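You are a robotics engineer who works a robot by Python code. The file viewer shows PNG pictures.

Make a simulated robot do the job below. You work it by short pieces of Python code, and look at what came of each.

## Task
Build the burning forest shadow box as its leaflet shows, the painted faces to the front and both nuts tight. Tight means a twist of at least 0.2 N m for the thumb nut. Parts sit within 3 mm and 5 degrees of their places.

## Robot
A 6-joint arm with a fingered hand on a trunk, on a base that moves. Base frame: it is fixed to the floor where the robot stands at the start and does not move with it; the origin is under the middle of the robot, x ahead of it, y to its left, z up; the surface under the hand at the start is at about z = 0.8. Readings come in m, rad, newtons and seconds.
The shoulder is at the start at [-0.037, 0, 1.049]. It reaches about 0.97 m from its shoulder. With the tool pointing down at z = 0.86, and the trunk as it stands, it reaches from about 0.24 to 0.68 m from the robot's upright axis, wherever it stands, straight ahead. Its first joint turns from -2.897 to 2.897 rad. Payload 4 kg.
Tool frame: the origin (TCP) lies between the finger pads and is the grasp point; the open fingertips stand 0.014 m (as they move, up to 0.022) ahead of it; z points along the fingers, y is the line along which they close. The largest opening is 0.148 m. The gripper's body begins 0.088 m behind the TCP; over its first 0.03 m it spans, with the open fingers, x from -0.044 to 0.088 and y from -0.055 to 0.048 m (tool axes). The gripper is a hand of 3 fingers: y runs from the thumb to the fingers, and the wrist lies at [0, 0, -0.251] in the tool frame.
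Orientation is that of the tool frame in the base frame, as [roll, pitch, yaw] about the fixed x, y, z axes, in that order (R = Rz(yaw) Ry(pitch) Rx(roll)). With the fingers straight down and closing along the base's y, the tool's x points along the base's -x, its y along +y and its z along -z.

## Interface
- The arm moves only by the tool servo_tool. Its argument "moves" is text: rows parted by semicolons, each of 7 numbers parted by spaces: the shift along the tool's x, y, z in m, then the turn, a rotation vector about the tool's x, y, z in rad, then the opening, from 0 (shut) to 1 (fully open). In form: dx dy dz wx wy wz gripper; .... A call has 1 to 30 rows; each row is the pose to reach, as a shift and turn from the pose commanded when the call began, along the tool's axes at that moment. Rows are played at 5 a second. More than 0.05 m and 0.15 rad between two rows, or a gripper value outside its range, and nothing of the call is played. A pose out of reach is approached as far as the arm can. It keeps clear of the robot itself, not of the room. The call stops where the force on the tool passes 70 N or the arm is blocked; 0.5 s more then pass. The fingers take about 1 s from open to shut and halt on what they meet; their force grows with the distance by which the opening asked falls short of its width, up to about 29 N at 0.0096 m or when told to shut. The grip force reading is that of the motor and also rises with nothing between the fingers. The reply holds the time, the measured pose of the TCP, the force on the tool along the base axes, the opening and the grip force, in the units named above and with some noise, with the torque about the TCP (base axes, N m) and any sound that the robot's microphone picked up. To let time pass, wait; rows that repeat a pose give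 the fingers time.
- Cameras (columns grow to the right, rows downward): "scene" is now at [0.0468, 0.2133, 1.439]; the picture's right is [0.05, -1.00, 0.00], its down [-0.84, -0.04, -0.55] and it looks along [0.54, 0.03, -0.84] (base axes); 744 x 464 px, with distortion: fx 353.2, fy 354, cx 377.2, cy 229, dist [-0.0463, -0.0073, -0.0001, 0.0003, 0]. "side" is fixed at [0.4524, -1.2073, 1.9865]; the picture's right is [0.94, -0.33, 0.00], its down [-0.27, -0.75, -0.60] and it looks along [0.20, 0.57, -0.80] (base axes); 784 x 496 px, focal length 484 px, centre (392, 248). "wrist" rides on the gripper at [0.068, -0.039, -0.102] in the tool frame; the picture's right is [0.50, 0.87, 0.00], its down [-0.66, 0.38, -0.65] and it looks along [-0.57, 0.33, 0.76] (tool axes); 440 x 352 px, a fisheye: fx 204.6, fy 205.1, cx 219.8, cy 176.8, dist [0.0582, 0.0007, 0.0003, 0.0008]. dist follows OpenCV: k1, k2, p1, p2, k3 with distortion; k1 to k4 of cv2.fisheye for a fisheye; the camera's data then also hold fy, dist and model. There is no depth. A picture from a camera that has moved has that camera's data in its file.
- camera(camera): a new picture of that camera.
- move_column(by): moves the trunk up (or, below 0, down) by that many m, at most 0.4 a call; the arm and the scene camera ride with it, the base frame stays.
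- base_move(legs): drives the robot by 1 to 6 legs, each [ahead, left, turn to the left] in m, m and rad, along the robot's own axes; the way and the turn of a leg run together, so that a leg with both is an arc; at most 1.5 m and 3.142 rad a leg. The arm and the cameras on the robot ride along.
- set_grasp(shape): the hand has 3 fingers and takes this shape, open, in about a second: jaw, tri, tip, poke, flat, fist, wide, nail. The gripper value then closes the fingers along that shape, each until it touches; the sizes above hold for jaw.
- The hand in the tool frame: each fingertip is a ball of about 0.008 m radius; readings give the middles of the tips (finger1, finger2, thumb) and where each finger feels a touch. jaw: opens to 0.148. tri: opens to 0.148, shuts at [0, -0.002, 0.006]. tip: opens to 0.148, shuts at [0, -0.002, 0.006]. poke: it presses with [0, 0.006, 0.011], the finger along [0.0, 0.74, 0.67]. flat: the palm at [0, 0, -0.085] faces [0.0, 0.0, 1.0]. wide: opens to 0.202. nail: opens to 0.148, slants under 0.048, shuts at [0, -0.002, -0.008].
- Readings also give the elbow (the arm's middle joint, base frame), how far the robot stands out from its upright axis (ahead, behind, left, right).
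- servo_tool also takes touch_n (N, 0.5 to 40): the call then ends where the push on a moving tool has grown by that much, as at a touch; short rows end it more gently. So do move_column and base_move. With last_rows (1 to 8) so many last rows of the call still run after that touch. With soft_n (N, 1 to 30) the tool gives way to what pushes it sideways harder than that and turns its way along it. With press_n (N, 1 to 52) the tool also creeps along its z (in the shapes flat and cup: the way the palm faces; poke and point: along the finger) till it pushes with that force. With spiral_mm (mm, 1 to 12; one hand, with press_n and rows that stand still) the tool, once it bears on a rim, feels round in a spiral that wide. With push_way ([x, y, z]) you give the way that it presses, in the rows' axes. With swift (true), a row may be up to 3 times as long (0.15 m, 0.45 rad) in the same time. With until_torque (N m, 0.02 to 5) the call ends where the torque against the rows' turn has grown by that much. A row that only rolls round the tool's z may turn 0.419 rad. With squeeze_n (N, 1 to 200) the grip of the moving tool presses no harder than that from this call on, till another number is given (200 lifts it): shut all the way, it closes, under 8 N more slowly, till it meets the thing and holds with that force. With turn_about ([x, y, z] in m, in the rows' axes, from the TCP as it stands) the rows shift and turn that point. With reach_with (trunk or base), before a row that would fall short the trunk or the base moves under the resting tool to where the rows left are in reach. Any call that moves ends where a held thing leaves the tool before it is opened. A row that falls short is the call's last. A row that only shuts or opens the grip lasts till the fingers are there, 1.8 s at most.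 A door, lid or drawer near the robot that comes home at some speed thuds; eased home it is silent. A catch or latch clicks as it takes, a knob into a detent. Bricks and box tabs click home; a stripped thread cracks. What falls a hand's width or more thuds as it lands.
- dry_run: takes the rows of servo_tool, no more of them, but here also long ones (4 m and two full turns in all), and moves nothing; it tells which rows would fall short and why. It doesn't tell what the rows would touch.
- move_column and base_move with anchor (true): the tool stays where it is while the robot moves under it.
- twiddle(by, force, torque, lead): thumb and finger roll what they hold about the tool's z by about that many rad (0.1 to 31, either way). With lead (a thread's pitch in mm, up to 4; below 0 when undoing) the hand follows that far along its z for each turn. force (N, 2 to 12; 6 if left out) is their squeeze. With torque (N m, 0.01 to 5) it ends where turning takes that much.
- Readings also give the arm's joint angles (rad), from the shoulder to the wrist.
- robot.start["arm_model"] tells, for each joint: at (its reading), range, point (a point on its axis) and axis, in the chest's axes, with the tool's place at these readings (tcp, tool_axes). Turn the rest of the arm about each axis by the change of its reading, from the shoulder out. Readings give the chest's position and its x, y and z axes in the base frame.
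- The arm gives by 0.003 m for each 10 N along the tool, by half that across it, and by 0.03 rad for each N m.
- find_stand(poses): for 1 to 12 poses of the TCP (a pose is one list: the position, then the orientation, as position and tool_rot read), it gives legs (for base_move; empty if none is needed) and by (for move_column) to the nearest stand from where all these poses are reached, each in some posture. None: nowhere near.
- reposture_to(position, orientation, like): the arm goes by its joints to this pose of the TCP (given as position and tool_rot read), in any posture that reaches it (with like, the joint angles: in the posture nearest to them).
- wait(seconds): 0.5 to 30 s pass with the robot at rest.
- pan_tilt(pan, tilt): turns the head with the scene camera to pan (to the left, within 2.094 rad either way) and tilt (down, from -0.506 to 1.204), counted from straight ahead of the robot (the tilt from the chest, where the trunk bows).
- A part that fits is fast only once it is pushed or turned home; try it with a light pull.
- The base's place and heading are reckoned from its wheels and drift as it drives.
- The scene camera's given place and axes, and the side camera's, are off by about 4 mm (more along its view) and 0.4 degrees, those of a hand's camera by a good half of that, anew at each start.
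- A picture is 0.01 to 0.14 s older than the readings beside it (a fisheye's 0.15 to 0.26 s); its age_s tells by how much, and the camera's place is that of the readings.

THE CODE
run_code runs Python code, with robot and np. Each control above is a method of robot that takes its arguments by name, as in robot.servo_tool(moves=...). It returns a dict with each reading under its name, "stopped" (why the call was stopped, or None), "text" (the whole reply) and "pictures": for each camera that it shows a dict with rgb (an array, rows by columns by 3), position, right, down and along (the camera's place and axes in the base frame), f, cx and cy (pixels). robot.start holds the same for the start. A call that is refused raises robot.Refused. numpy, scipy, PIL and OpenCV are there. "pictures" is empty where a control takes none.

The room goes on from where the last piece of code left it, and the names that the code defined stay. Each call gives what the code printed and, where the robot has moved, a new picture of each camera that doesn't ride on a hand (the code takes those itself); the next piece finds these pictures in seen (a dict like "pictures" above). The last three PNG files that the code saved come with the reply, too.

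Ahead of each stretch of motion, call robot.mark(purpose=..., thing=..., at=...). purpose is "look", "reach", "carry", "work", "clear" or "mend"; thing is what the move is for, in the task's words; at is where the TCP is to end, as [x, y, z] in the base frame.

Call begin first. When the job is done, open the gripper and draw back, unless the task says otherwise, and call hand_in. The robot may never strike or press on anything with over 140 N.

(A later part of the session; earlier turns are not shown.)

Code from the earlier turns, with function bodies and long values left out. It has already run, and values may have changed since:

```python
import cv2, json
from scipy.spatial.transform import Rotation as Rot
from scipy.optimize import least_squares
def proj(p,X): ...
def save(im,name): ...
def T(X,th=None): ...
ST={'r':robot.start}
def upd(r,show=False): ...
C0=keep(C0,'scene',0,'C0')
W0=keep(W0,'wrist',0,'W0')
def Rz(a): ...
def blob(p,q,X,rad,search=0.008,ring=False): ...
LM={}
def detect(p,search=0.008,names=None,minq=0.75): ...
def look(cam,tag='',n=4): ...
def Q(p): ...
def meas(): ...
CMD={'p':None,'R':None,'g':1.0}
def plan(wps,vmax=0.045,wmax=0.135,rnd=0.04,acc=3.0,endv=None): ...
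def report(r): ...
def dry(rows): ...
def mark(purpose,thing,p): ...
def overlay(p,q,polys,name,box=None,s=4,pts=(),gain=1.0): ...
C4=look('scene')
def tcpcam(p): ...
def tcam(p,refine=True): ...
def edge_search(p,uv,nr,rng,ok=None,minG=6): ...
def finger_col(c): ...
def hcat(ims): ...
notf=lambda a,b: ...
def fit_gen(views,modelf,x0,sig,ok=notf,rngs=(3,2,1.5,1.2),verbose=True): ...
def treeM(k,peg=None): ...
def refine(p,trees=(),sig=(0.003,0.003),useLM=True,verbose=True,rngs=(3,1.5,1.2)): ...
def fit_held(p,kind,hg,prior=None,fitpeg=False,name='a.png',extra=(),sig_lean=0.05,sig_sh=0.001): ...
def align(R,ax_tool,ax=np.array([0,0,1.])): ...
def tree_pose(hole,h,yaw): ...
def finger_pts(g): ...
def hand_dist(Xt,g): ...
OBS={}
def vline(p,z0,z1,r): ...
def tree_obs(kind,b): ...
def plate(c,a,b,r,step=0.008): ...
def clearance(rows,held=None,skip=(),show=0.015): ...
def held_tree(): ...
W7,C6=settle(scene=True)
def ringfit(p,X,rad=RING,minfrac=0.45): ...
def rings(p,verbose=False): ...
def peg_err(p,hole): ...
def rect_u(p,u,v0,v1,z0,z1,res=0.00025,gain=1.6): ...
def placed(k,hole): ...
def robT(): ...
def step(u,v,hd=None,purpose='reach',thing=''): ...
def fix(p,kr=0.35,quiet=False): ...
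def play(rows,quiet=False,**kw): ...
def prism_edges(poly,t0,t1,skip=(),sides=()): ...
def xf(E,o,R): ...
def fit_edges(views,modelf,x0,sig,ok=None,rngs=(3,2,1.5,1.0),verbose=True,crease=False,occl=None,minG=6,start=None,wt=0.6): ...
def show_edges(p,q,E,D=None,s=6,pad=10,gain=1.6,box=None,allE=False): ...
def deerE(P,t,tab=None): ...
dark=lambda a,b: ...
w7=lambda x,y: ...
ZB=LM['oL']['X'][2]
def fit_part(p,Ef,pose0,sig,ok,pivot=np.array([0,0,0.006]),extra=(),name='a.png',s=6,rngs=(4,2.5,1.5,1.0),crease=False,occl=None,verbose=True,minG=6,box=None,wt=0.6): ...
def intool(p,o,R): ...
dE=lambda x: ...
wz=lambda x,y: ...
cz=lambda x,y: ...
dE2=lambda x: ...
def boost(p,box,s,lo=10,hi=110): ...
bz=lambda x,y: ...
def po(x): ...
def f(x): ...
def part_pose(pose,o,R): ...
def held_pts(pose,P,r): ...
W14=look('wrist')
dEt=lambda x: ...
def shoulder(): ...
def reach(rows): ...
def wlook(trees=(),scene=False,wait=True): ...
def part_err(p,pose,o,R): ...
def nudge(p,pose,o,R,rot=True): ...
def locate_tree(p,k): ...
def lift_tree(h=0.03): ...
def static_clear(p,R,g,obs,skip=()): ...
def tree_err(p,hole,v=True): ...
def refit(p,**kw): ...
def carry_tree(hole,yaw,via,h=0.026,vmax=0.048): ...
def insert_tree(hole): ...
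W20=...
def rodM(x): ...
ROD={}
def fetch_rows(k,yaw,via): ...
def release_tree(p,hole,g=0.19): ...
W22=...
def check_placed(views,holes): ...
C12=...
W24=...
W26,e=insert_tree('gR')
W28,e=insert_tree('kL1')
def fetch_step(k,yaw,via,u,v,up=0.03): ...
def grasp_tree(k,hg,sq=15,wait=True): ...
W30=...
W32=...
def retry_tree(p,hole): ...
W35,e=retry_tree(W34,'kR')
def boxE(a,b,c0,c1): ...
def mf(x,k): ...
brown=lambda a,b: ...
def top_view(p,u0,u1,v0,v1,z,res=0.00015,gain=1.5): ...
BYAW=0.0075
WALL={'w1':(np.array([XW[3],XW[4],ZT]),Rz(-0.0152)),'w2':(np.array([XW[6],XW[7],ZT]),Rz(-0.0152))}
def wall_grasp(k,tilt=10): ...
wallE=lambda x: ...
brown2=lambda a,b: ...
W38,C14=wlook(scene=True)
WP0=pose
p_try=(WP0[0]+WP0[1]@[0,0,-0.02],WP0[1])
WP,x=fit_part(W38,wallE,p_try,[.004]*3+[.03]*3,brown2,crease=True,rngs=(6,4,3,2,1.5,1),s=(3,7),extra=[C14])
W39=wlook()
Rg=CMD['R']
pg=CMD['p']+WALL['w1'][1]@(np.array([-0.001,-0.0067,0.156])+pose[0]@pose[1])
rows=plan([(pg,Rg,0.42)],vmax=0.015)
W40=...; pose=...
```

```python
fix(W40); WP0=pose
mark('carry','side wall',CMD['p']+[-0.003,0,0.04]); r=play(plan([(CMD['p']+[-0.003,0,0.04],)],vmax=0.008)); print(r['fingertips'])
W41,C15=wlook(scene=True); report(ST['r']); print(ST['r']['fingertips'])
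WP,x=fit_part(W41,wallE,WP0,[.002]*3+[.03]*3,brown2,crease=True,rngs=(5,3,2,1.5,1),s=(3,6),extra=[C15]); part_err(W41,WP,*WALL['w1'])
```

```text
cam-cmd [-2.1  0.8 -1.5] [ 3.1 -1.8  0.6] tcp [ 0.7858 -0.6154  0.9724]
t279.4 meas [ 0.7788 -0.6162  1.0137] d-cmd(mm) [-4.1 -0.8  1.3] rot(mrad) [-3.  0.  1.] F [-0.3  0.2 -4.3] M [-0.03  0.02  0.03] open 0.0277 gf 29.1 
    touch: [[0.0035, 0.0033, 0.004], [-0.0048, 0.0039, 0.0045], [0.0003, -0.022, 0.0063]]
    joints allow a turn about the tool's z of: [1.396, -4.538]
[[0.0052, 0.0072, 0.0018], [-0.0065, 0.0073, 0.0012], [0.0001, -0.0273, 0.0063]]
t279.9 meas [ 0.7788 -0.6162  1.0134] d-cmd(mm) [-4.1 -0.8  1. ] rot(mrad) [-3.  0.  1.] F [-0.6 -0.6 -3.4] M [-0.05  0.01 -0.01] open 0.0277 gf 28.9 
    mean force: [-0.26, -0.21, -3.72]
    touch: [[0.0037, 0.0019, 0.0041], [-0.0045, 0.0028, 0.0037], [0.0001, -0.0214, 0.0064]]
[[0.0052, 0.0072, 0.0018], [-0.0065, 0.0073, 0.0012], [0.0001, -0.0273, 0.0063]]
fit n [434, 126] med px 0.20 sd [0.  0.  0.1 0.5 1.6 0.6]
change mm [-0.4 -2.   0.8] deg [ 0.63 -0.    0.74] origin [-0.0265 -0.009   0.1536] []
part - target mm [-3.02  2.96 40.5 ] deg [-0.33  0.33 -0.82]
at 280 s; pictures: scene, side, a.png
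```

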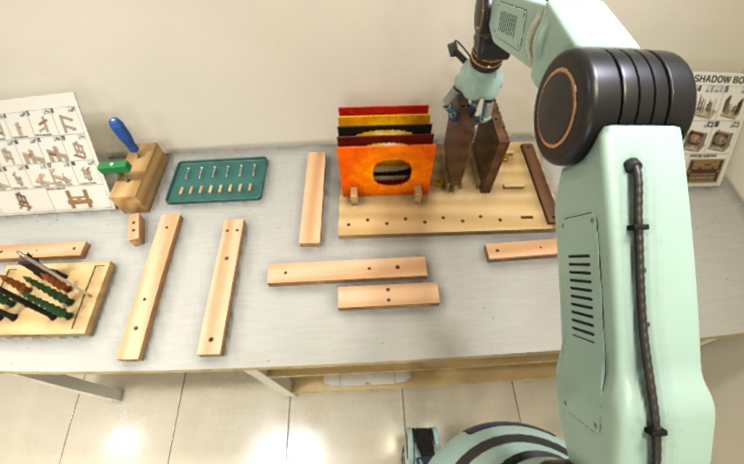

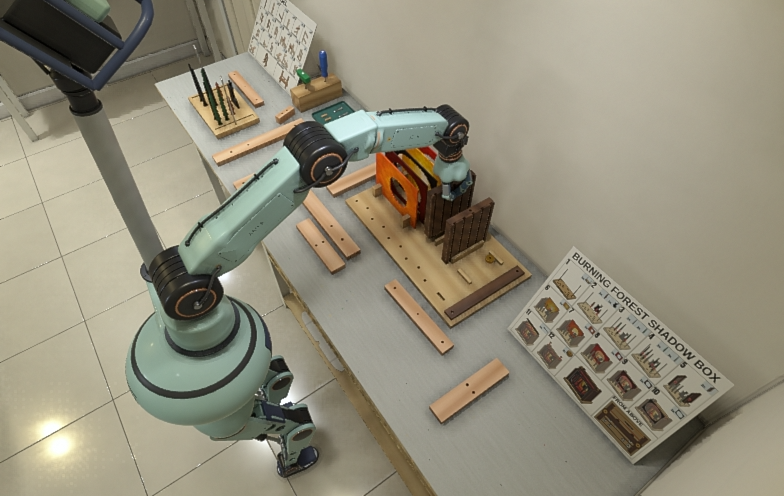

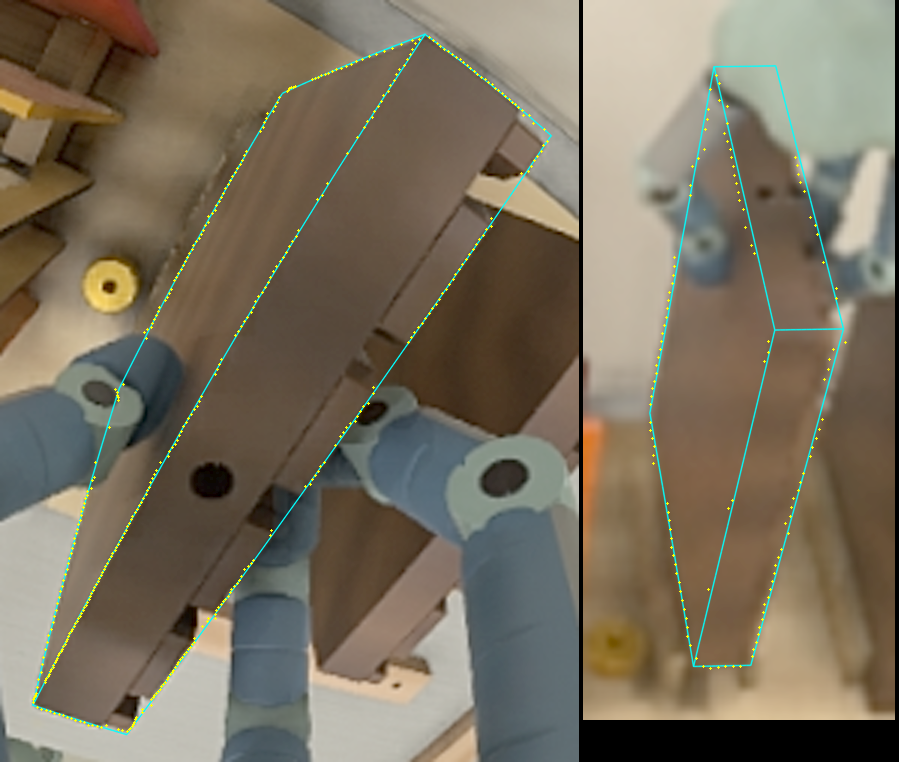

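```python
OBS.pop('w1')
gw=np.mgrid[-0.063:0.0631:0.009,0.012:0.169:0.008].reshape(2,-1).T; WALLPTS=np.c_[gw[:,0],0*gw[:,0],gw[:,1]]
ZP=ZB-0.005
def wall_target(side,z):
    R=Rz(BYAW) if side=='L' else Rz(BYAW+np.pi); return np.r_[ROD[side][:2],z]-R@[0,0.003,0],R
fix(W41); pW,RW=part_pose(WP,*wall_target('L',1.058)); d=np.array([0.08,0.36,0])-robT()[0]; print(pW)
rows=plan([([0.60,-0.615,1.07],RW),(pW-d+[-0.01,0,0],RW)],vmax=0.032,rnd=0.08)
print(dry(rows))
if reach(rows) and clearance(rows,held_pts(WP,WALLPTS,0.014),show=0.04)>0.01:
    mark('carry','side wall',rows[-1][0]); play(rows)
    p=look('wrist'); WP1,x=fit_part(p,wallE,WP,[.002]*3+[.03]*3,brown2,crease=True,rngs=(5,3,2,1.5,1),name=None)
    if abs(x[2])<0.004:
        C16=step(0.08,0.36,None,'carry','side wall'); W42=wlook(wait=False); print(list(W42['obs']))
        WP,x=fit_part(W42,wallE,WP1,[.002]*3+[.03]*3,brown2,crease=True,rngs=(5,3,2,1.5,1),s=(3,4),extra=[C16]); part_err(W42,WP,*wall_target('L',1.0245))
        overlay(W42,Q(W42),[],'b.png',None,2.5,[l['X'] for l in LM.values()],1.2);
```

```text
cam-cmd [0.8 0.4 0.8] [-1.3  0.   2. ] tcp [ 0.7837 -0.615   1.0132]
[0.4641 0.4824 1.2138]
every row is in reach
reach 0.474..0.671 rows 17
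clear: {}
t283.8 meas [ 0.4568 -0.4738  1.2153] d-cmd(mm) [-1.9  1.   1.5] rot(mrad) [ 1.  2. -1.] F [ 0.4  0.2 -3.1] M [-0.03  0.01 -0.02] open 0.0272 gf 28.9 
    touch: [[0.004, 0.0028, 0.0043], [-0.006, 0.0022, 0.006], [-0.0002, -0.0215, 0.006]]
    joints allow a turn about the tool's z of: [1.047, -4.887]
fit n [367] med px 0.09 sd [0.  0.  0.2 0.5 1.4 0.6]
change mm [-0.2  0.1  0.7] deg [0.57 0.3  1.03] origin [-0.0258 -0.0108  0.1543] []
drive [-0.093  0.953] 0.0 stopped None [-0.0198, 0.3669, 0.168] clock 292.5
stand 7 [ 0.008  -0.0017  0.0211] n 20 med 0.27 max 0.56 robot uv [0.081  0.3563] hd -0.0879
t293.0 meas [0.4524 0.4757 1.216 ] d-cmd(mm) [-2.2 -4.5  2.2] rot(mrad) [ 1.  3. -4.] F [ 0.6 -0.2 -3.6] M [-0.02  0.04  0.  ] open 0.0277 gf 29.7 
    mean force: [-0.05, 0.23, -3.39]
    touch: [[0.0041, 0.0034, 0.004], [-0.006, 0.0018, 0.004], [0.0006, -0.0225, 0.0053]]
['E1', 'E3', 'K1']
fit n [373, 241] med px 0.16 sd [0.  0.  0.2 0.4 1.3 0.5]
change mm [0.  0.  0.1] deg [ 0.45 -0.15 -0.  ] origin [-0.0262 -0.0119  0.1542] []
part - target mm [-8.3  -2.54 34.16] deg [ 1.3  -0.06 -0.85]
at 293 s; pictures: scene, side, a.png, b.png
```

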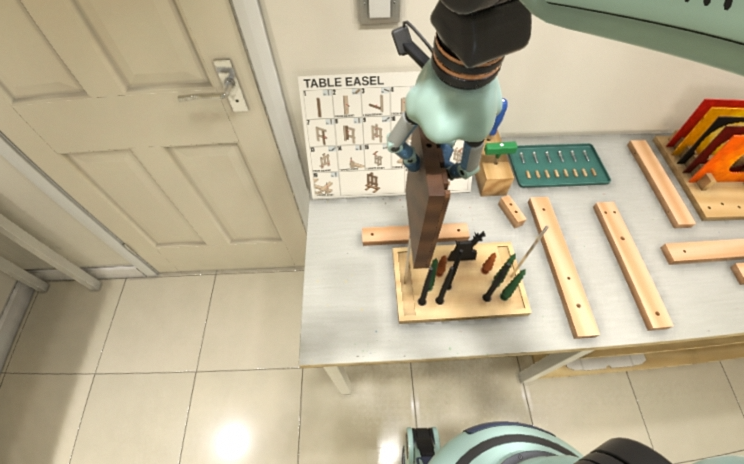

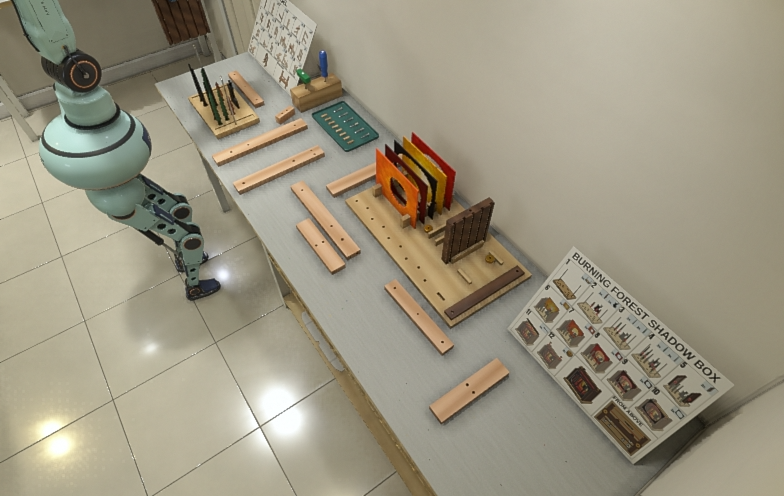

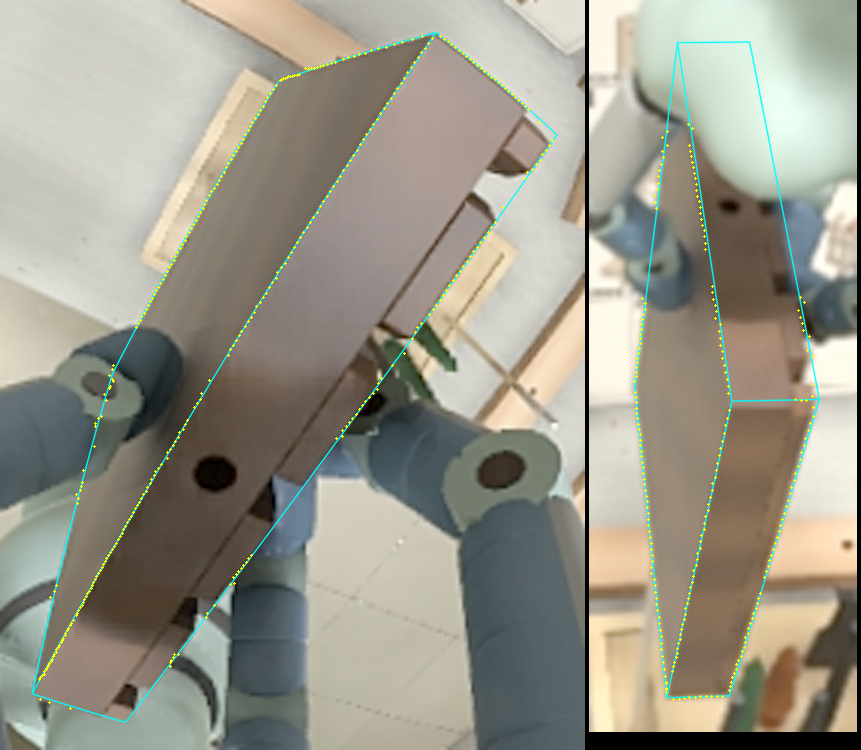

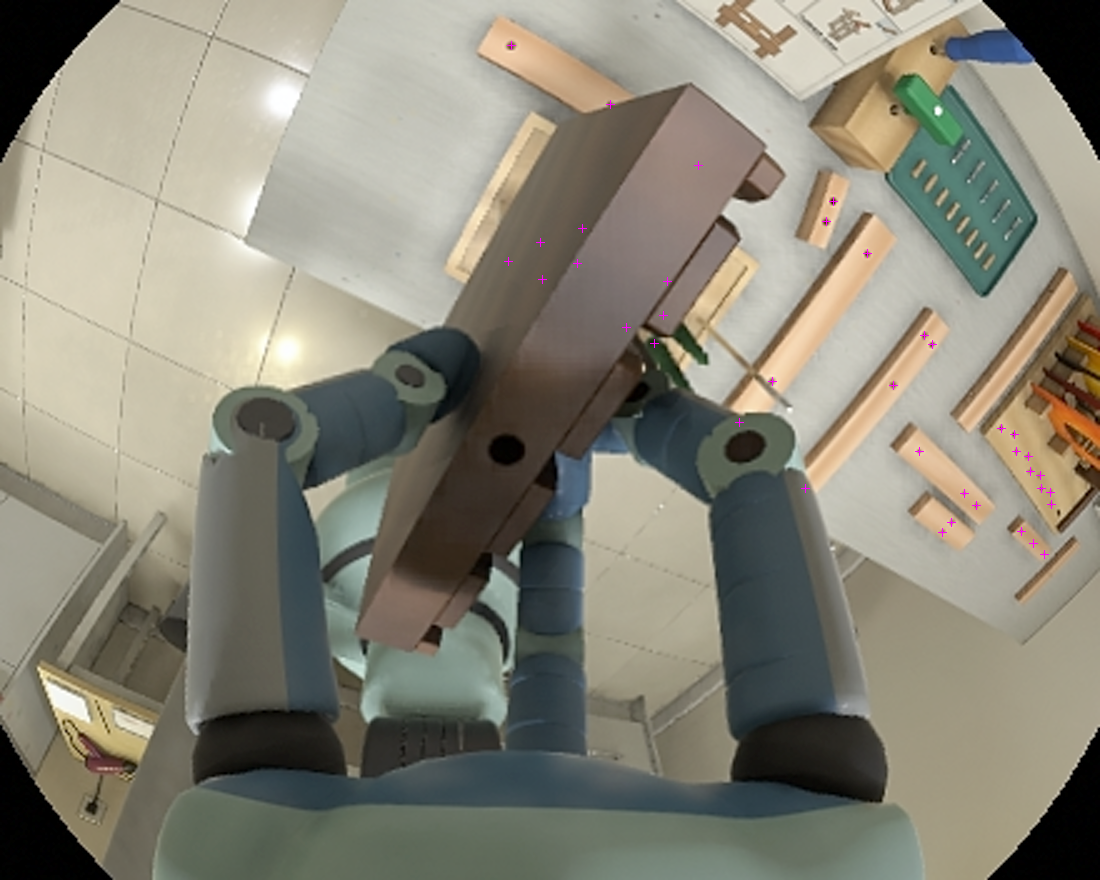

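```python
def rectE(cx,cy,a,b,z,inward=False):
    P=np.array([[cx-a,cy-b,z],[cx+a,cy-b,z],[cx+a,cy+b,z],[cx-a,cy+b,z]]); N=np.array([[0,-1,0],[1,0,0],[0,1,0],[-1,0,0.]])*(-1 if inward else 1)
    return np.array([[P[i],P[(i+1)%4],[0,0,1],N[i]] for i in range(4)],float)
def boardE(x):
    E=np.concatenate([rectE(0,0,x[3],x[4],0),rectE(0,x[5],x[6],x[7],0,True),rectE(0,-x[5],x[6],x[7],0,True)]); return xf(E,[x[0],x[1],ZB],Rz(x[2]))
woodin=lambda a,b:(a[:,0]>a[:,2]*1.2)&(a[:,0]>100)&~finger_col(b)
V=[(p,tcam(p),0) for p in(W7,W14,W20,W22,W24,W26,W28,C0,C4,C12)]
xb,D=fit_edges(V,lambda x,k:boardE(x),[0.4665,0.3746,0.0075,0.087,0.14,0.117,0.076,0.0125],[.002,.002,.005,.002,.002,.002,.001,.001],woodin,crease=True,rngs=(2,1.5,1)); print(xb)
BOARD=boardE(xb); ims=[]
for nm in'LR':
    V=[(p,tcam(p),0) for p in(W7,W14,W20,W22,W24,W26,W28,W30,W32,W35,W0,C0,C4,C12)]
    def rm(x,k):
        M=rodM(np.r_[0,0,1.0235,x[2]])-[0,0,ZB]; return M@Rot.from_rotvec([x[3],x[4],0]).as_matrix().T+[x[0],x[1],ZB]
    V=[v for v in V if ((proj(v[1],rm(np.r_[ROD[nm][:2],.003,0,0],0)[::10,0])-[220,176])**2).sum(1).max()<400**2]
    x,D=fit_gen(V,rm,np.r_[ROD[nm][:2],0.003,0,0],[.002,.002,.0005,.003,.003],notf,rngs=(2,1.5,1)); print(nm,x,'top',x[:2]+0.2*np.array([x[4],-x[3]]))
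print(boardE(xb)[:,0].mean(0), Rz(xb[2])@[0,0.12,0]+[xb[0],xb[1],0],Rz(xb[2])@[0,-0.12,0]+[xb[0],xb[1],0])
```

```text
fit n [506, 399, 651, 616, 613, 560, 464, 501, 451, 410] med px 0.16 sd [0.  0.  0.2 0.  0.  0.  0.1 0. ]
[0.466  0.3744 0.0101 0.0869 0.1397 0.1166 0.0766 0.0127]
fit n [284, 402, 45, 72, 107, 213, 44, 202, 104, 124, 120, 102] med px 0.12 sd [0.1 0.1 0.  0.7 0.7]
L [ 0.4648  0.4941  0.0029 -0.002  -0.    ] top [0.4648 0.4945]
fit n [81, 67, 91, 119, 189, 240, 197, 192, 265, 86, 96, 124, 89, 90] med px 0.17 sd [0.1 0.1 0.  0.7 0.6]
R [ 0.4673  0.2546  0.0029 -0.0001  0.0004] top [0.4674 0.2546]
[0.466  0.3744 0.8246] [0.4648 0.4944 0.    ] [0.4672 0.2544 0.    ]
at 293 s; pictures: none, as the robot has not moved
```

```python
BYAW=0.0101; BC=np.array([0.4660,0.3744,ZB]); RB=Rz(BYAW)
ROD['L'][:2]=(BC+RB@[0,0.12,0])[:2]; ROD['R'][:2]=(BC+RB@[0,-0.12,0])[:2]; ZROD=1.0245
def hit_box(c,X,o,R,lo,hi):
    a=(c-o)@R; d=(X-o)@R-a; d=np.where(abs(d)<1e-12,1e-12,d); t0=(np.array(lo)-a)/d; t1=(np.array(hi)-a)/d
    tn=np.minimum(t0,t1).max(1); tf=np.maximum(t0,t1).min(1); return (tn<tf)&(tn<1-0.002/np.linalg.norm(d,axis=1))&(tf>0)
def rod_edges(q,c,z0,z1,r=0.0029):
    d=np.r_[c[:2],0]-q['position']*[1,1,0]; d/=np.linalg.norm(d); s=np.array([d[1],-d[0],0])
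    return np.array([[np.r_[c[:2],z0]+k*s*r,np.r_[c[:2],z1]+k*s*r,k*s-d*0.5,k*s+d*0.5] for k in(1,-1)])
def sample(p,q,E,rng,ok,crease=True,minG=6,spacing=1.5):
    ei=[];tt=[]
    for i,(A,B_,n1,n2) in enumerate(E):
        v=q['position']-(A+B_)/2; v/=np.linalg.norm(v); a,b=v@n1,v@n2
        if max(a,b)<0.02 or(min(a,b)>0.0 and not crease): continue
        Lp=np.linalg.norm(np.diff(proj(q,np.linspace(A,B_,6)),axis=0),axis=1).sum()
        if not Lp>3 or Lp>2000: continue
        m=int((Lp-2)/spacing)+1; ei+=[i]*m; tt+=list((1+(np.arange(m)+.5)*(Lp-2)/m)/Lp)
    if not ei: return None
    ei=np.array(ei,int); tt=np.array(tt)[:,None]; X=E[ei,0]*(1-tt)+E[ei,1]*tt; c=proj(q,X); tg=proj(q,X+(E[ei,1]-E[ei,0])*1e-3)-c
    nr=np.c_[-tg[:,1],tg[:,0]]/(np.linalg.norm(tg,axis=1,keepdims=True)+1e-15); sgn=np.sign(((proj(q,X+(E[ei,2]+E[ei,3])*1e-4)-c)*nr).sum(1)); nr*=np.where(sgn==0,1,sgn)[:,None]
    d,g=edge_search(p,c,nr,rng,ok,minG)
    if p['cam']=='wrist': g&=(np.hypot(c[:,0]-220,c[:,1]-176)<240)&(c[:,1]<298)
    return ei,tt,X,c,nr,d,g
def hand_hides(q,X,tc,g):
    t=np.linspace(0.02,0.97,40)[None,:,None]; L=np.linalg.norm(X-q['position'],axis=1)[:,None,None]
    if q['cam']=='wrist': Y=q['position']+(X-q['position'])[:,None]/L*np.minimum(L*0.97,0.17)*t
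    else: Y=X[:,None]+(q['position']-X)[:,None]/L*(0.004+0.4*t)
    ds=hand_dist((Y.reshape(-1,3)-tc[0])@tc[1],g); d=np.min([ds[k] for k in(('f1','f2','th') if q['cam']=='wrist' else ds)],0)
    return (d.reshape(len(X),-1)<0.0015).any(1)
SBOX=[]; SEDGE=[BOARD]; RODZ={'L':ZB+0.01,'R':ZB+0.01}
def joint(views,E,pose0,bbox,sig,rngs=(3,2,1.5,1.0),ok=brown2,name='a.png',g=0.2,static=None,boxes=None,show=None,crease=True,csig=(0.003,0.002),extra_res=None):
    static=np.concatenate(SEDGE) if static is None else static; boxes=SBOX if boxes is None else boxes
    pv=np.array([0,0,0.006]); nv=len(views); sg=np.r_[sig,np.tile([csig[0]]*3+[csig[1]]*3,nv)]; x=np.r_[np.zeros(6),np.concatenate([p.get('dp',np.zeros(6)) for p in views])]
    def state(x):
        for i,p in enumerate(views): p['dp']=x[6+6*i:12+6*i].copy()
        R=Rot.from_rotvec(x[3:6]).as_matrix(); po=(pv+x[:3]+R@(pose0[0]-pv),R@pose0[1]); tc=tcpcam(views[0])
        return [tcam(p) for p in views],po,(tc[0]+tc[1]@po[0],tc[1]@po[1]),tc
    for rng in rngs:
        qs,po,pw,tc=state(x); Ew=xf(E,*pw); D=[]
        for i,(p,q) in enumerate(zip(views,qs)):
            St=np.concatenate([static]+[rod_edges(q,ROD[k],RODZ[k],ZROD-0.002) for k in RODZ]) if len(static) else static
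            for kind,EE,okf in(('p',Ew,ok),('s',St,notf)):
                S=sample(p,q,EE,rng if kind=='p' else min(rng,2),okf,crease if kind=='p' else True) if len(EE) else None
                if S is None: continue
                ei,tt,X,c,nr,d,gd=S
                if kind=='s' and bbox is not None: gd&=~hit_box(q['position'],X,*pw,np.array(bbox[0])-.001,np.array(bbox[1])+.001)
                for b in boxes: gd&=~hit_box(q['position'],X,*b)
                if gd.any(): gd[gd]=~hand_hides(q,X[gd],tc,g)
                if gd.any(): D.append((i,kind,(E[ei,0]*(1-tt)+E[ei,1]*tt)[gd] if kind=='p' else X[gd],c[gd],nr[gd],d[gd],1/np.sqrt(1+np.bincount(ei[gd],minlength=len(EE))[ei[gd]]/12)))
        def f(z):
            qs,po,pw,tc=state(z); R=[]
            for i,kind,X,c,nr,d,w in D:
                r=(((proj(qs[i],X@pw[1].T+pw[0] if kind=='p' else X)-c)*nr).sum(1)-d)/0.3; R.append(np.sign(r)*np.sqrt(np.log1p(r*r))*w)
            for p,q in zip(views,qs):
                if p.get('obs'):
                    e=(proj(q,T(np.array([LM[n]['X'] for n in p['obs']])))-np.array(list(p['obs'].values()))).ravel()/(0.3 if p['cam']=='wrist' else 0.15); R.append(np.sign(e)*np.sqrt(np.log1p(e*e/4)*4))
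            return np.concatenate(R+[z/sg])
        o=least_squares(f,x,x_scale=sg,max_nfev=15); x=o.x
    cov=np.linalg.inv(o.jac.T@o.jac); J=np.array([(state(x+1e-6*np.eye(len(x))[k])[2][0]-state(x)[2][0])/1e-6 for k in range(len(x))]).T
    qs,po,pw,tc=state(x)
    print('joint',[(views[d[0]]['cam'][0]+d[1],len(d[2]),round(float(np.median(abs(d[5]))),2)) for d in D],'in-hand change',(x[:3]*1000).round(1),np.degrees(x[3:6]).round(2),'sd',(np.sqrt(np.diag(J@cov@J.T))*1000).round(2))
    if name:
        ims=[]
        for i,(p,q) in enumerate(zip(views,qs)):
            box,s=show[i] if show else (None,3); im=show_edges(p,q,xf(E,*pw),None,s=s,pad=25,box=box,gain=1.3)
            if box is None: uv=proj(q,xf(E,*pw)[:,:2].reshape(-1,3)); box=np.maximum(uv.min(0).astype(int)-25,0)
            for d in D:
                if d[0]==i:
                    for u in d[3]+d[4]*d[5][:,None]: cv2.circle(im,tuple(map(int,((u-box[:2]+.5)*s-.5).round())),1,(255,255,0) if d[1]=='p' else (255,0,255),-1)
            ims.append(im)
        save(hcat(ims),name)
    return po
WBB=([-0.0751,-0.012,0],[0.0751,0.012,0.18]); WE=wallE(0)
def wall_target(side,z):
    R=RB if side=='L' else Rz(BYAW+np.pi); return np.r_[ROD[side][:2],z]-R@[0,0.003,0],R
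detect(W42,0.005,minq=0.65); detect(C16,0.005)
WP=joint([W42,C16],WE,WP,WBB,[.001]*3+[.01]*3,show=[((130,0,400,280),3),((370,130,550,330),4)]); e,w=part_err(W42,WP,*wall_target('L',ZROD)); print(list(W42['obs']),W42['dp'],C16['dp'])
```

```text
joint [('wp', 355, 0.15), ('ws', 166, 0.13), ('sp', 228, 0.13), ('ss', 521, 0.22)] in-hand change [0.1 0.1 0.5] [-0.05  0.29 -0.02] sd [0.36 0.16 0.5 ]
part - target mm [-6.72 -2.49 32.21] deg [ 1.16 -0.49 -1.  ]
['D1', 'E1', 'E3', 'K1'] [-0.0021 -0.003  -0.0016  0.0016  0.0007 -0.0009] [ 0.0001  0.0002 -0.0002  0.0004 -0.0004 -0.0006]
at 293 s; pictures: a.png
```

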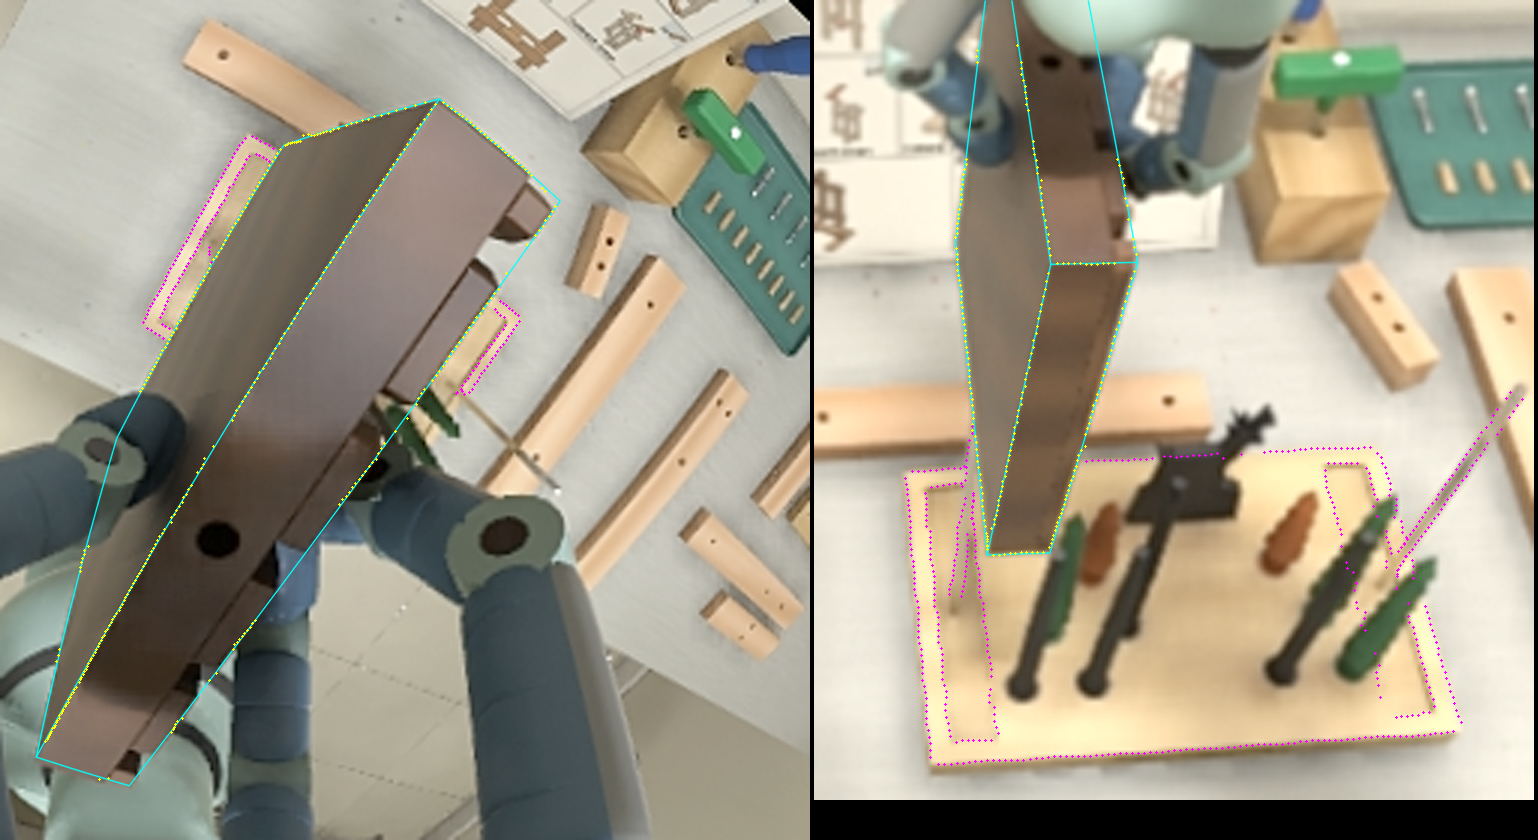

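```python
def detect(p,search=0.008,names=None,minq=0.75):
    q=Q(p); o={}
    for n_,l in LM.items():
        if (names is not None and n_ not in names) or l.get('off') or l.get('covered'): continue
        b=blob(p,q,l['X'],l['rad'],search,l['grp']=='box')
        if b and b[1]>(minq if l['grp']!='box' else minq-0.1) and b[2]>90 and b[3]<0.0045: o[n_]=b[0]
    p['obs']=o; return o
def wlook(trees=(),scene=False,wait=True):
    if wait: upd(robot.wait(seconds=0.5))
    p=look('wrist'); detect(p,0.008); rings(p); refine(p,trees,verbose=False); detect(p,0.005,minq=0.68); rings(p); refine(p,trees,verbose=False)
    if not scene: return p
    c=look('scene'); detect(c,0.005)
    if len(c['obs'])>3: refine(c,verbose=False)
    return p,c
detect(W42,0.005,minq=0.68); print(list(W42['obs']))
WP=joint([W42,C16],WE,WP,WBB,[.001]*3+[.01]*3,name=None); e,w=part_err(W42,WP,*wall_target('L',ZROD)); fix(W42)
p1,R1=nudge(W42,WP,*wall_target('L',ZROD+0.007))
mark('carry','side wall',p1); r=play(plan([(p1*[1,1,0]+[0,0,p1[2]+0.010],R1),(p1,R1)],vmax=0.008,rnd=0.004))
W43,C17=wlook(scene=True); print(list(W43['obs']))
WP=joint([W43,C17],WE,WP,WBB,[.001]*3+[.01]*3,show=[((130,0,400,280),3),((370,130,550,330),4)]); e,w=part_err(W43,WP,*wall_target('L',ZROD))
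```

```text
['A1', 'D3', 'E1', 'E2', 'E3', 'K1', 'K2']
joint [('wp', 359, 0.15), ('ws', 166, 0.13), ('sp', 227, 0.14), ('ss', 521, 0.22)] in-hand change [0.  0.1 0.2] [0.   0.01 0.01] sd [0.34 0.16 0.45]
part - target mm [-6.59 -2.49 32.13] deg [ 1.17 -0.51 -1.  ]
cam-cmd [ 0.3 -3.4 -0.2] [ 0.2 -1.6 -4.6] tcp [0.4549 0.4768 1.2136]
t294.4 meas [0.4606 0.4815 1.1898] d-cmd(mm) [-2.6 -1.   1.1] rot(mrad) [ 6.  4. -6.] F [-0.4  0.  -4.4] M [-0.05  0.    0.02] open 0.0277 gf 29.6 
    touch: [[0.0047, 0.0032, 0.0039], [-0.0065, 0.0019, 0.0048], [0.0, -0.0226, 0.0046]]
    joints allow a turn about the tool's z of: [1.047, -4.887]
['A1', 'D1', 'D3', 'E1', 'E2', 'E3', 'K1', 'K2']
joint [('wp', 367, 0.14), ('ws', 179, 0.15), ('sp', 217, 0.13), ('ss', 484, 0.21)] in-hand change [-0.  -0.1 -0.3] [ 0.04 -0.01 -0.03] sd [0.33 0.16 0.44]
part - target mm [0.02 0.57 7.13] deg [ 0.18  0.08 -0.08]
at 295 s; pictures: scene, side, a.png
```

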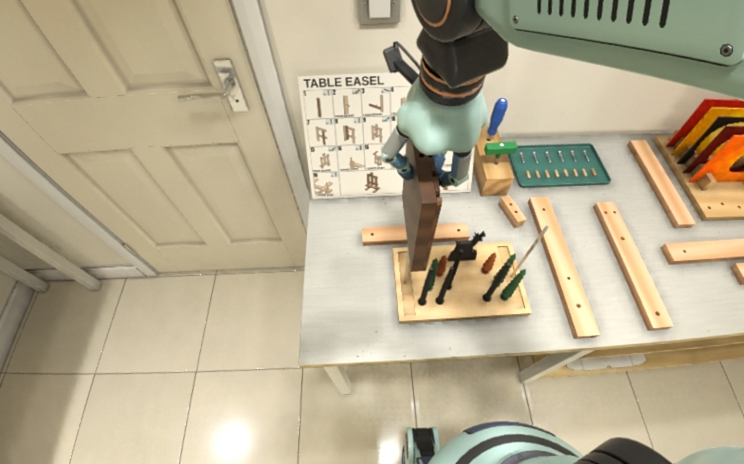

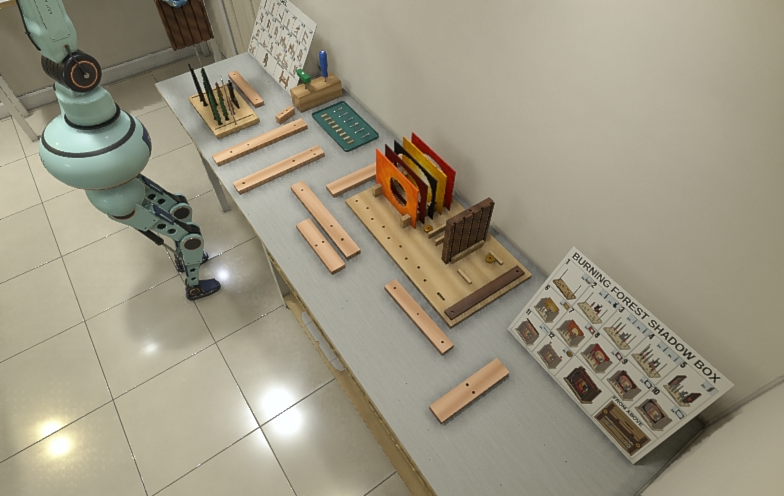

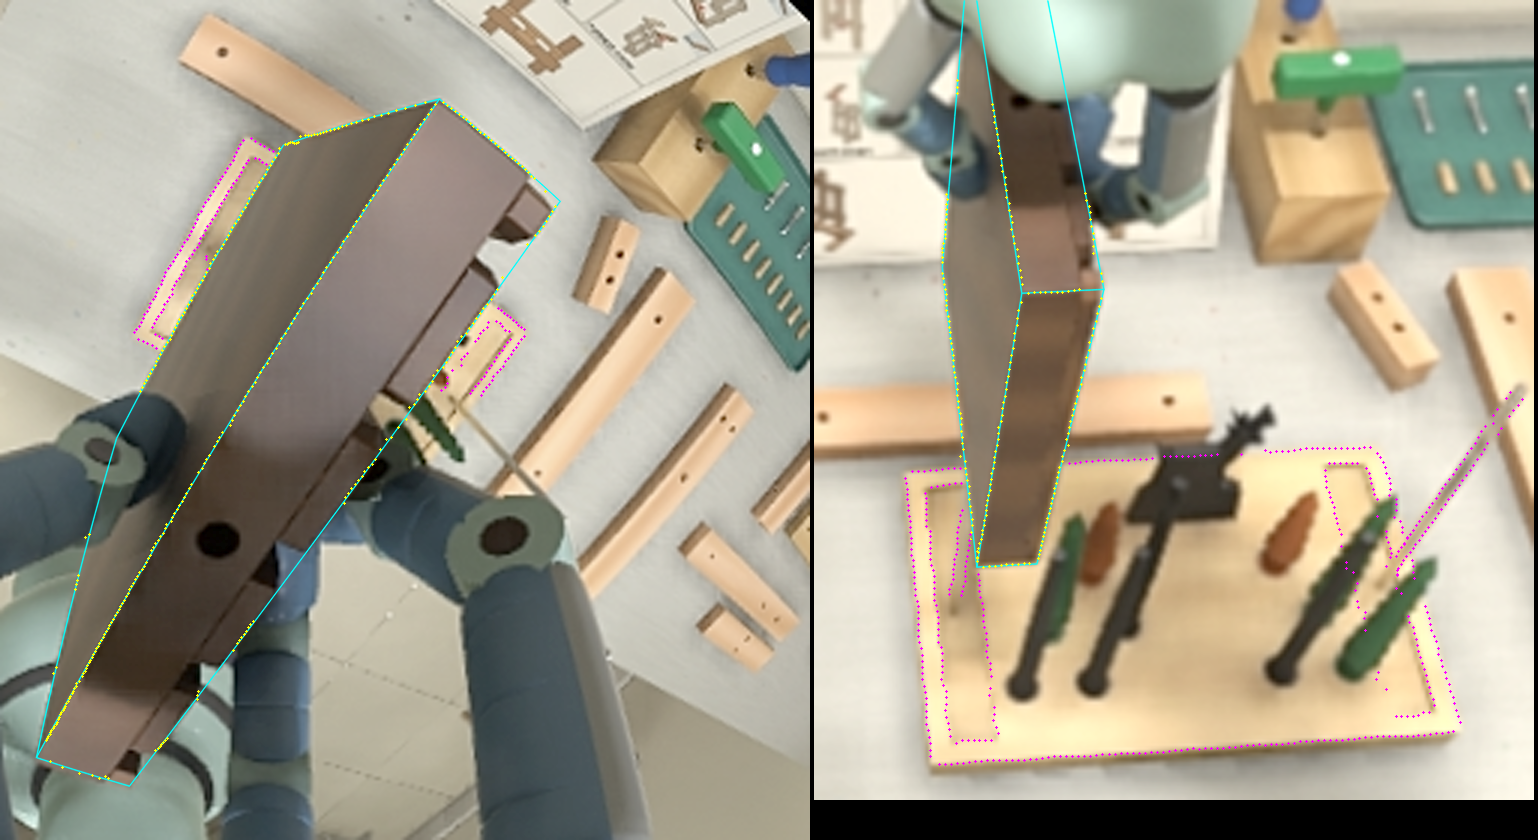

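```python
fix(W43,kr=0); p1=CMD['p']-e*[1,1,0]; R1=CMD['R']
mark('work','side wall',p1-[0,0,0.03])
r=play([(p1-[0,0,d],R1,0) for d in np.r_[np.arange(0.002,0.0141,0.002),0.018,0.022,0.026,0.03]],touch_n=2.5)
W44,C18=wlook(scene=True); report(ST['r'])
WP=joint([W44,C18],WE,WP,WBB,[.001]*3+[.01]*3,name=None); e,w=part_err(W44,WP,*wall_target('L',ZROD))
```

```text
cam-cmd [ 0.3  0.  -0.2] [ 2.7 -0.  -5.1] tcp [0.4634 0.4825 1.1885]
t297.6 meas [0.4597 0.4818 1.161 ] d-cmd(mm) [-3.7 -0.1  2.5] rot(mrad) [ 7.  3. -6.] F [-0.5  0.1 -3.7] M [-0.04 -0.02  0.03] open 0.0278 gf 29.4 
    touch: [[0.0035, 0.0036, 0.0031], [-0.0064, 0.0024, 0.0035], [-0.0004, -0.0222, 0.0047]]
    joints allow a turn about the tool's z of: [1.047, -4.887]
t298.1 meas [0.46   0.4817 1.1608] d-cmd(mm) [-3.4 -0.2  2.3] rot(mrad) [ 7.  3. -6.] F [ 0.8 -0.3 -4.4] M [-0.03  0.01  0.03] open 0.0278 gf 29.0 
    mean force: [0.26, 0.04, -3.67]
    touch: [[0.0035, 0.0025, 0.0047], [-0.0062, 0.0023, 0.004], [-0.0002, -0.0218, 0.0048]]
joint [('wp', 381, 0.16), ('ws', 183, 0.14), ('sp', 199, 0.13), ('ss', 462, 0.21)] in-hand change [-0.1 -0.2 -1.1] [-0.08  0.12 -0.01] sd [0.31 0.15 0.4 ]
part - target mm [ -0.91   0.46 -22.87] deg [ 0.14 -0.16 -0.11]
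at 298 s; pictures: scene, side
```

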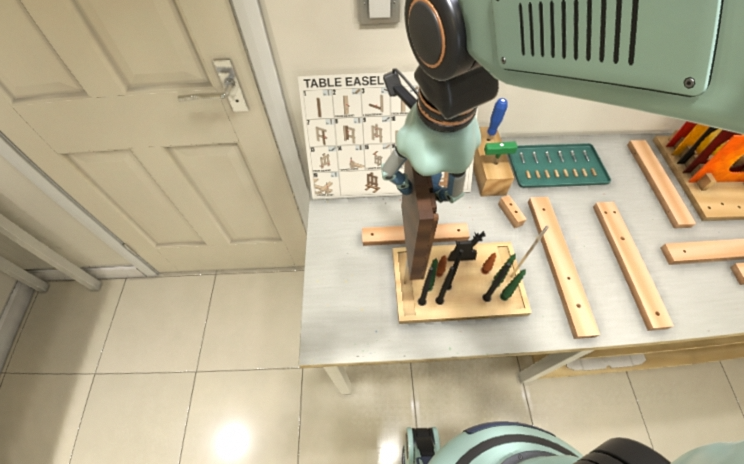

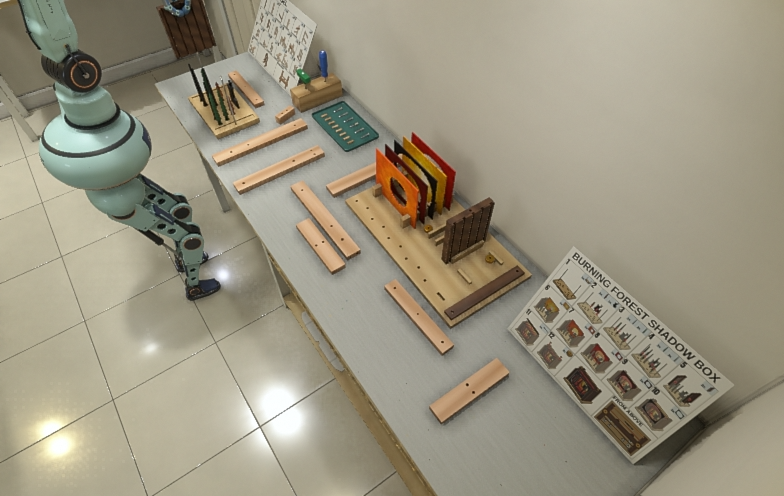

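```python
fix(W44,kr=0.7); a,Rt=tcpcam(W44); R1=CMD['R']
p2=CMD['p']+[0.0003,0,0]+[0,0,(ZB+0.006)-(ZROD+e[2])]
mark('work','side wall',p2); print(dry(plan([(p2,)],vmax=0.02)))
r=play(plan([(p2,)],vmax=0.012),touch_n=4)
W45,C19=wlook(scene=True); report(ST['r'])
WP=joint([W45,C19],WE,WP,WBB,[.002]*3+[.02]*3,show=[((130,0,400,280),3),((370,160,550,340),4)]); e,w=part_err(W45,WP,*wall_target('L',ZB))
```

```text
cam-cmd [-1.2  0.3 -1.1] [ 3.3 -2.  -5.4] tcp [0.4622 0.4822 1.1575]
every row is in reach
t305.6 meas [0.4604 0.4824 0.991 ] d-cmd(mm) [-2.1  0.1  4.5] rot(mrad) [ 5.  4. -3.] F [ 1.9 -0.2 -2.9] M [-0.09 -0.03 -0.06] open 0.0282 gf 28.8 
    touch: [[0.0045, 0.0028, 0.0032], [-0.0062, 0.0017, 0.0046], [-0.0006, -0.0222, 0.0054]]
    joints allow a turn about the tool's z of: [0.873, -5.061]
t306.1 meas [0.4604 0.4824 0.991 ] d-cmd(mm) [-2.1  0.1  4.5] rot(mrad) [-0.  4. -3.] F [ 2.5 -0.5 -3.4] M [-0.06 -0.03 -0.05] open 0.0282 gf 28.7 
    mean force: [2.24, 0.17, -3.58]
    touch: [[0.0048, 0.003, 0.004], [-0.0059, 0.0019, 0.0046], [0.0004, -0.0217, 0.0049]]
joint [('wp', 387, 0.18), ('ws', 253, 0.16), ('sp', 111, 0.2), ('ss', 360, 0.21)] in-hand change [0.2 0.3 1. ] [-0.08 -0.07  0.05] sd [0.31 0.17 0.39]
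part - target mm [-0.51  0.59  6.95] deg [ 0.08  0.12 -0.14]
at 306 s; pictures: scene, side, a.png
```

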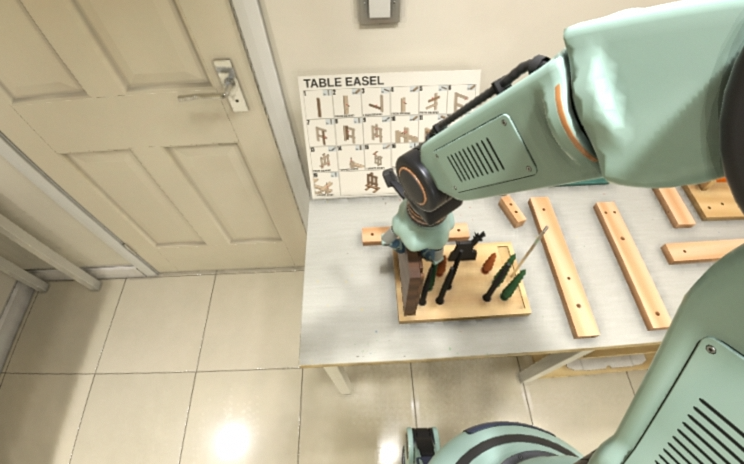

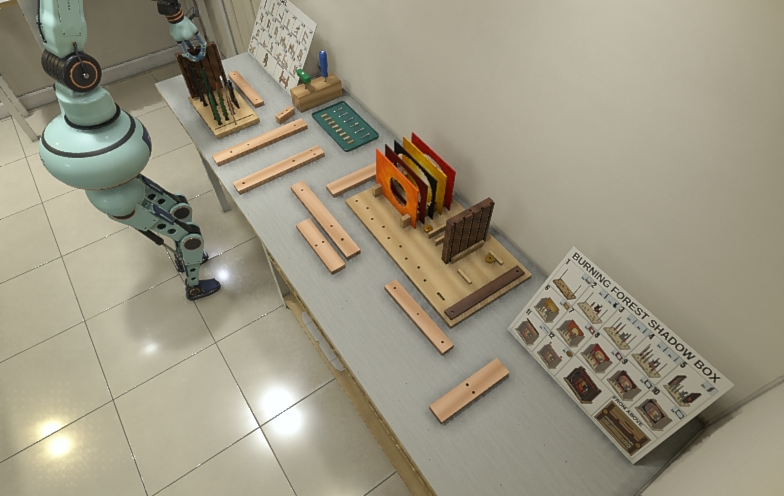

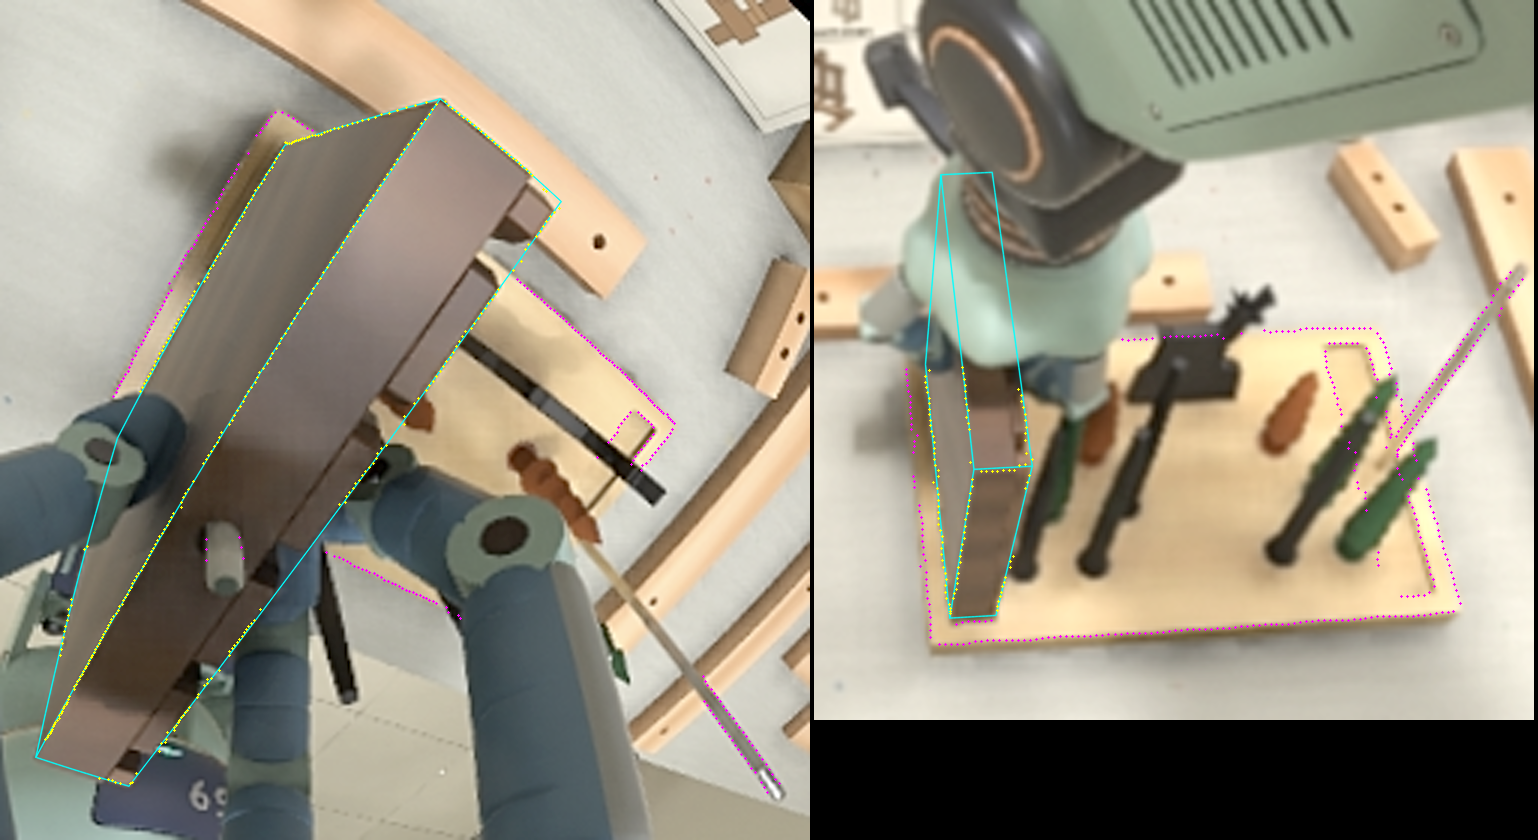

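```python
import inspect
fix(W45)
ZP=ZB-0.005
p0=CMD['p'].copy(); m0=meas()[0].copy()
tgt=p0+[0.0008,-0.0004,-0.0145]
mark('carry','left side wall',p0+[0.0008,-0.0004,-0.012])
rows=plan([(p0+[0.0008,-0.0004,-0.004],None,0),(tgt,None,0)],vmax=0.003,rnd=0.002,acc=1.0)
print(len(rows))
r=play(rows,touch_n=7)
print('descent',((meas()[0]-m0)*1000).round(1))
W46,C20=wlook(scene=True); report(ST['r'])
WP2=joint([W46,C20],WE,WP,WBB,np.array([0.001]*3+[0.01]*3),g=0.19)
e,w=part_err(W46,WP2,*wall_target('L',ZP))
```

```text
cam-cmd [0.5 0.5 1.9] [ 1.4  3.2 -1. ] tcp [0.463  0.4828 0.9884]
6
t307.6 meas [0.461  0.4803 0.9786] d-cmd(mm) [-2.8 -2.   4.7] rot(mrad) [ 2.  3. -2.] F [-1.   0.2 -0.2] M [-0.03  0.04  0.01] open 0.028 gf 29.6 
    touch: [[0.004, 0.0034, 0.0039], [-0.0062, 0.0018, 0.0049], [0.0002, -0.0224, 0.0045]]
    joints allow a turn about the tool's z of: [0.873, -5.061]
descent [  0.6  -2.  -12.4]
t308.2 meas [0.461  0.4803 0.9786] d-cmd(mm) [-2.8 -2.   4.7] rot(mrad) [ 2.  3. -2.] F [ 0.2  0.  -0.5] M [-0.03  0.01  0.01] open 0.028 gf 28.8 
    mean force: [-0.44, -0.33, 0.25]
    touch: [[0.0048, 0.003, 0.0033], [-0.0057, 0.0025, 0.0046], [0.0001, -0.0216, 0.0052]]
joint [('wp', 392, 0.18), ('ws', 274, 0.11), ('sp', 123, 0.25), ('ss', 355, 0.22)] in-hand change [-0.1 -0.  -0.2] [-0.08  0.2  -0.04] sd [0.26 0.16 0.34]
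part - target mm [ 0.44 -0.24 -0.23] deg [ 0.08 -0.07 -0.08]
at 308 s; pictures: scene, side, a.png
```

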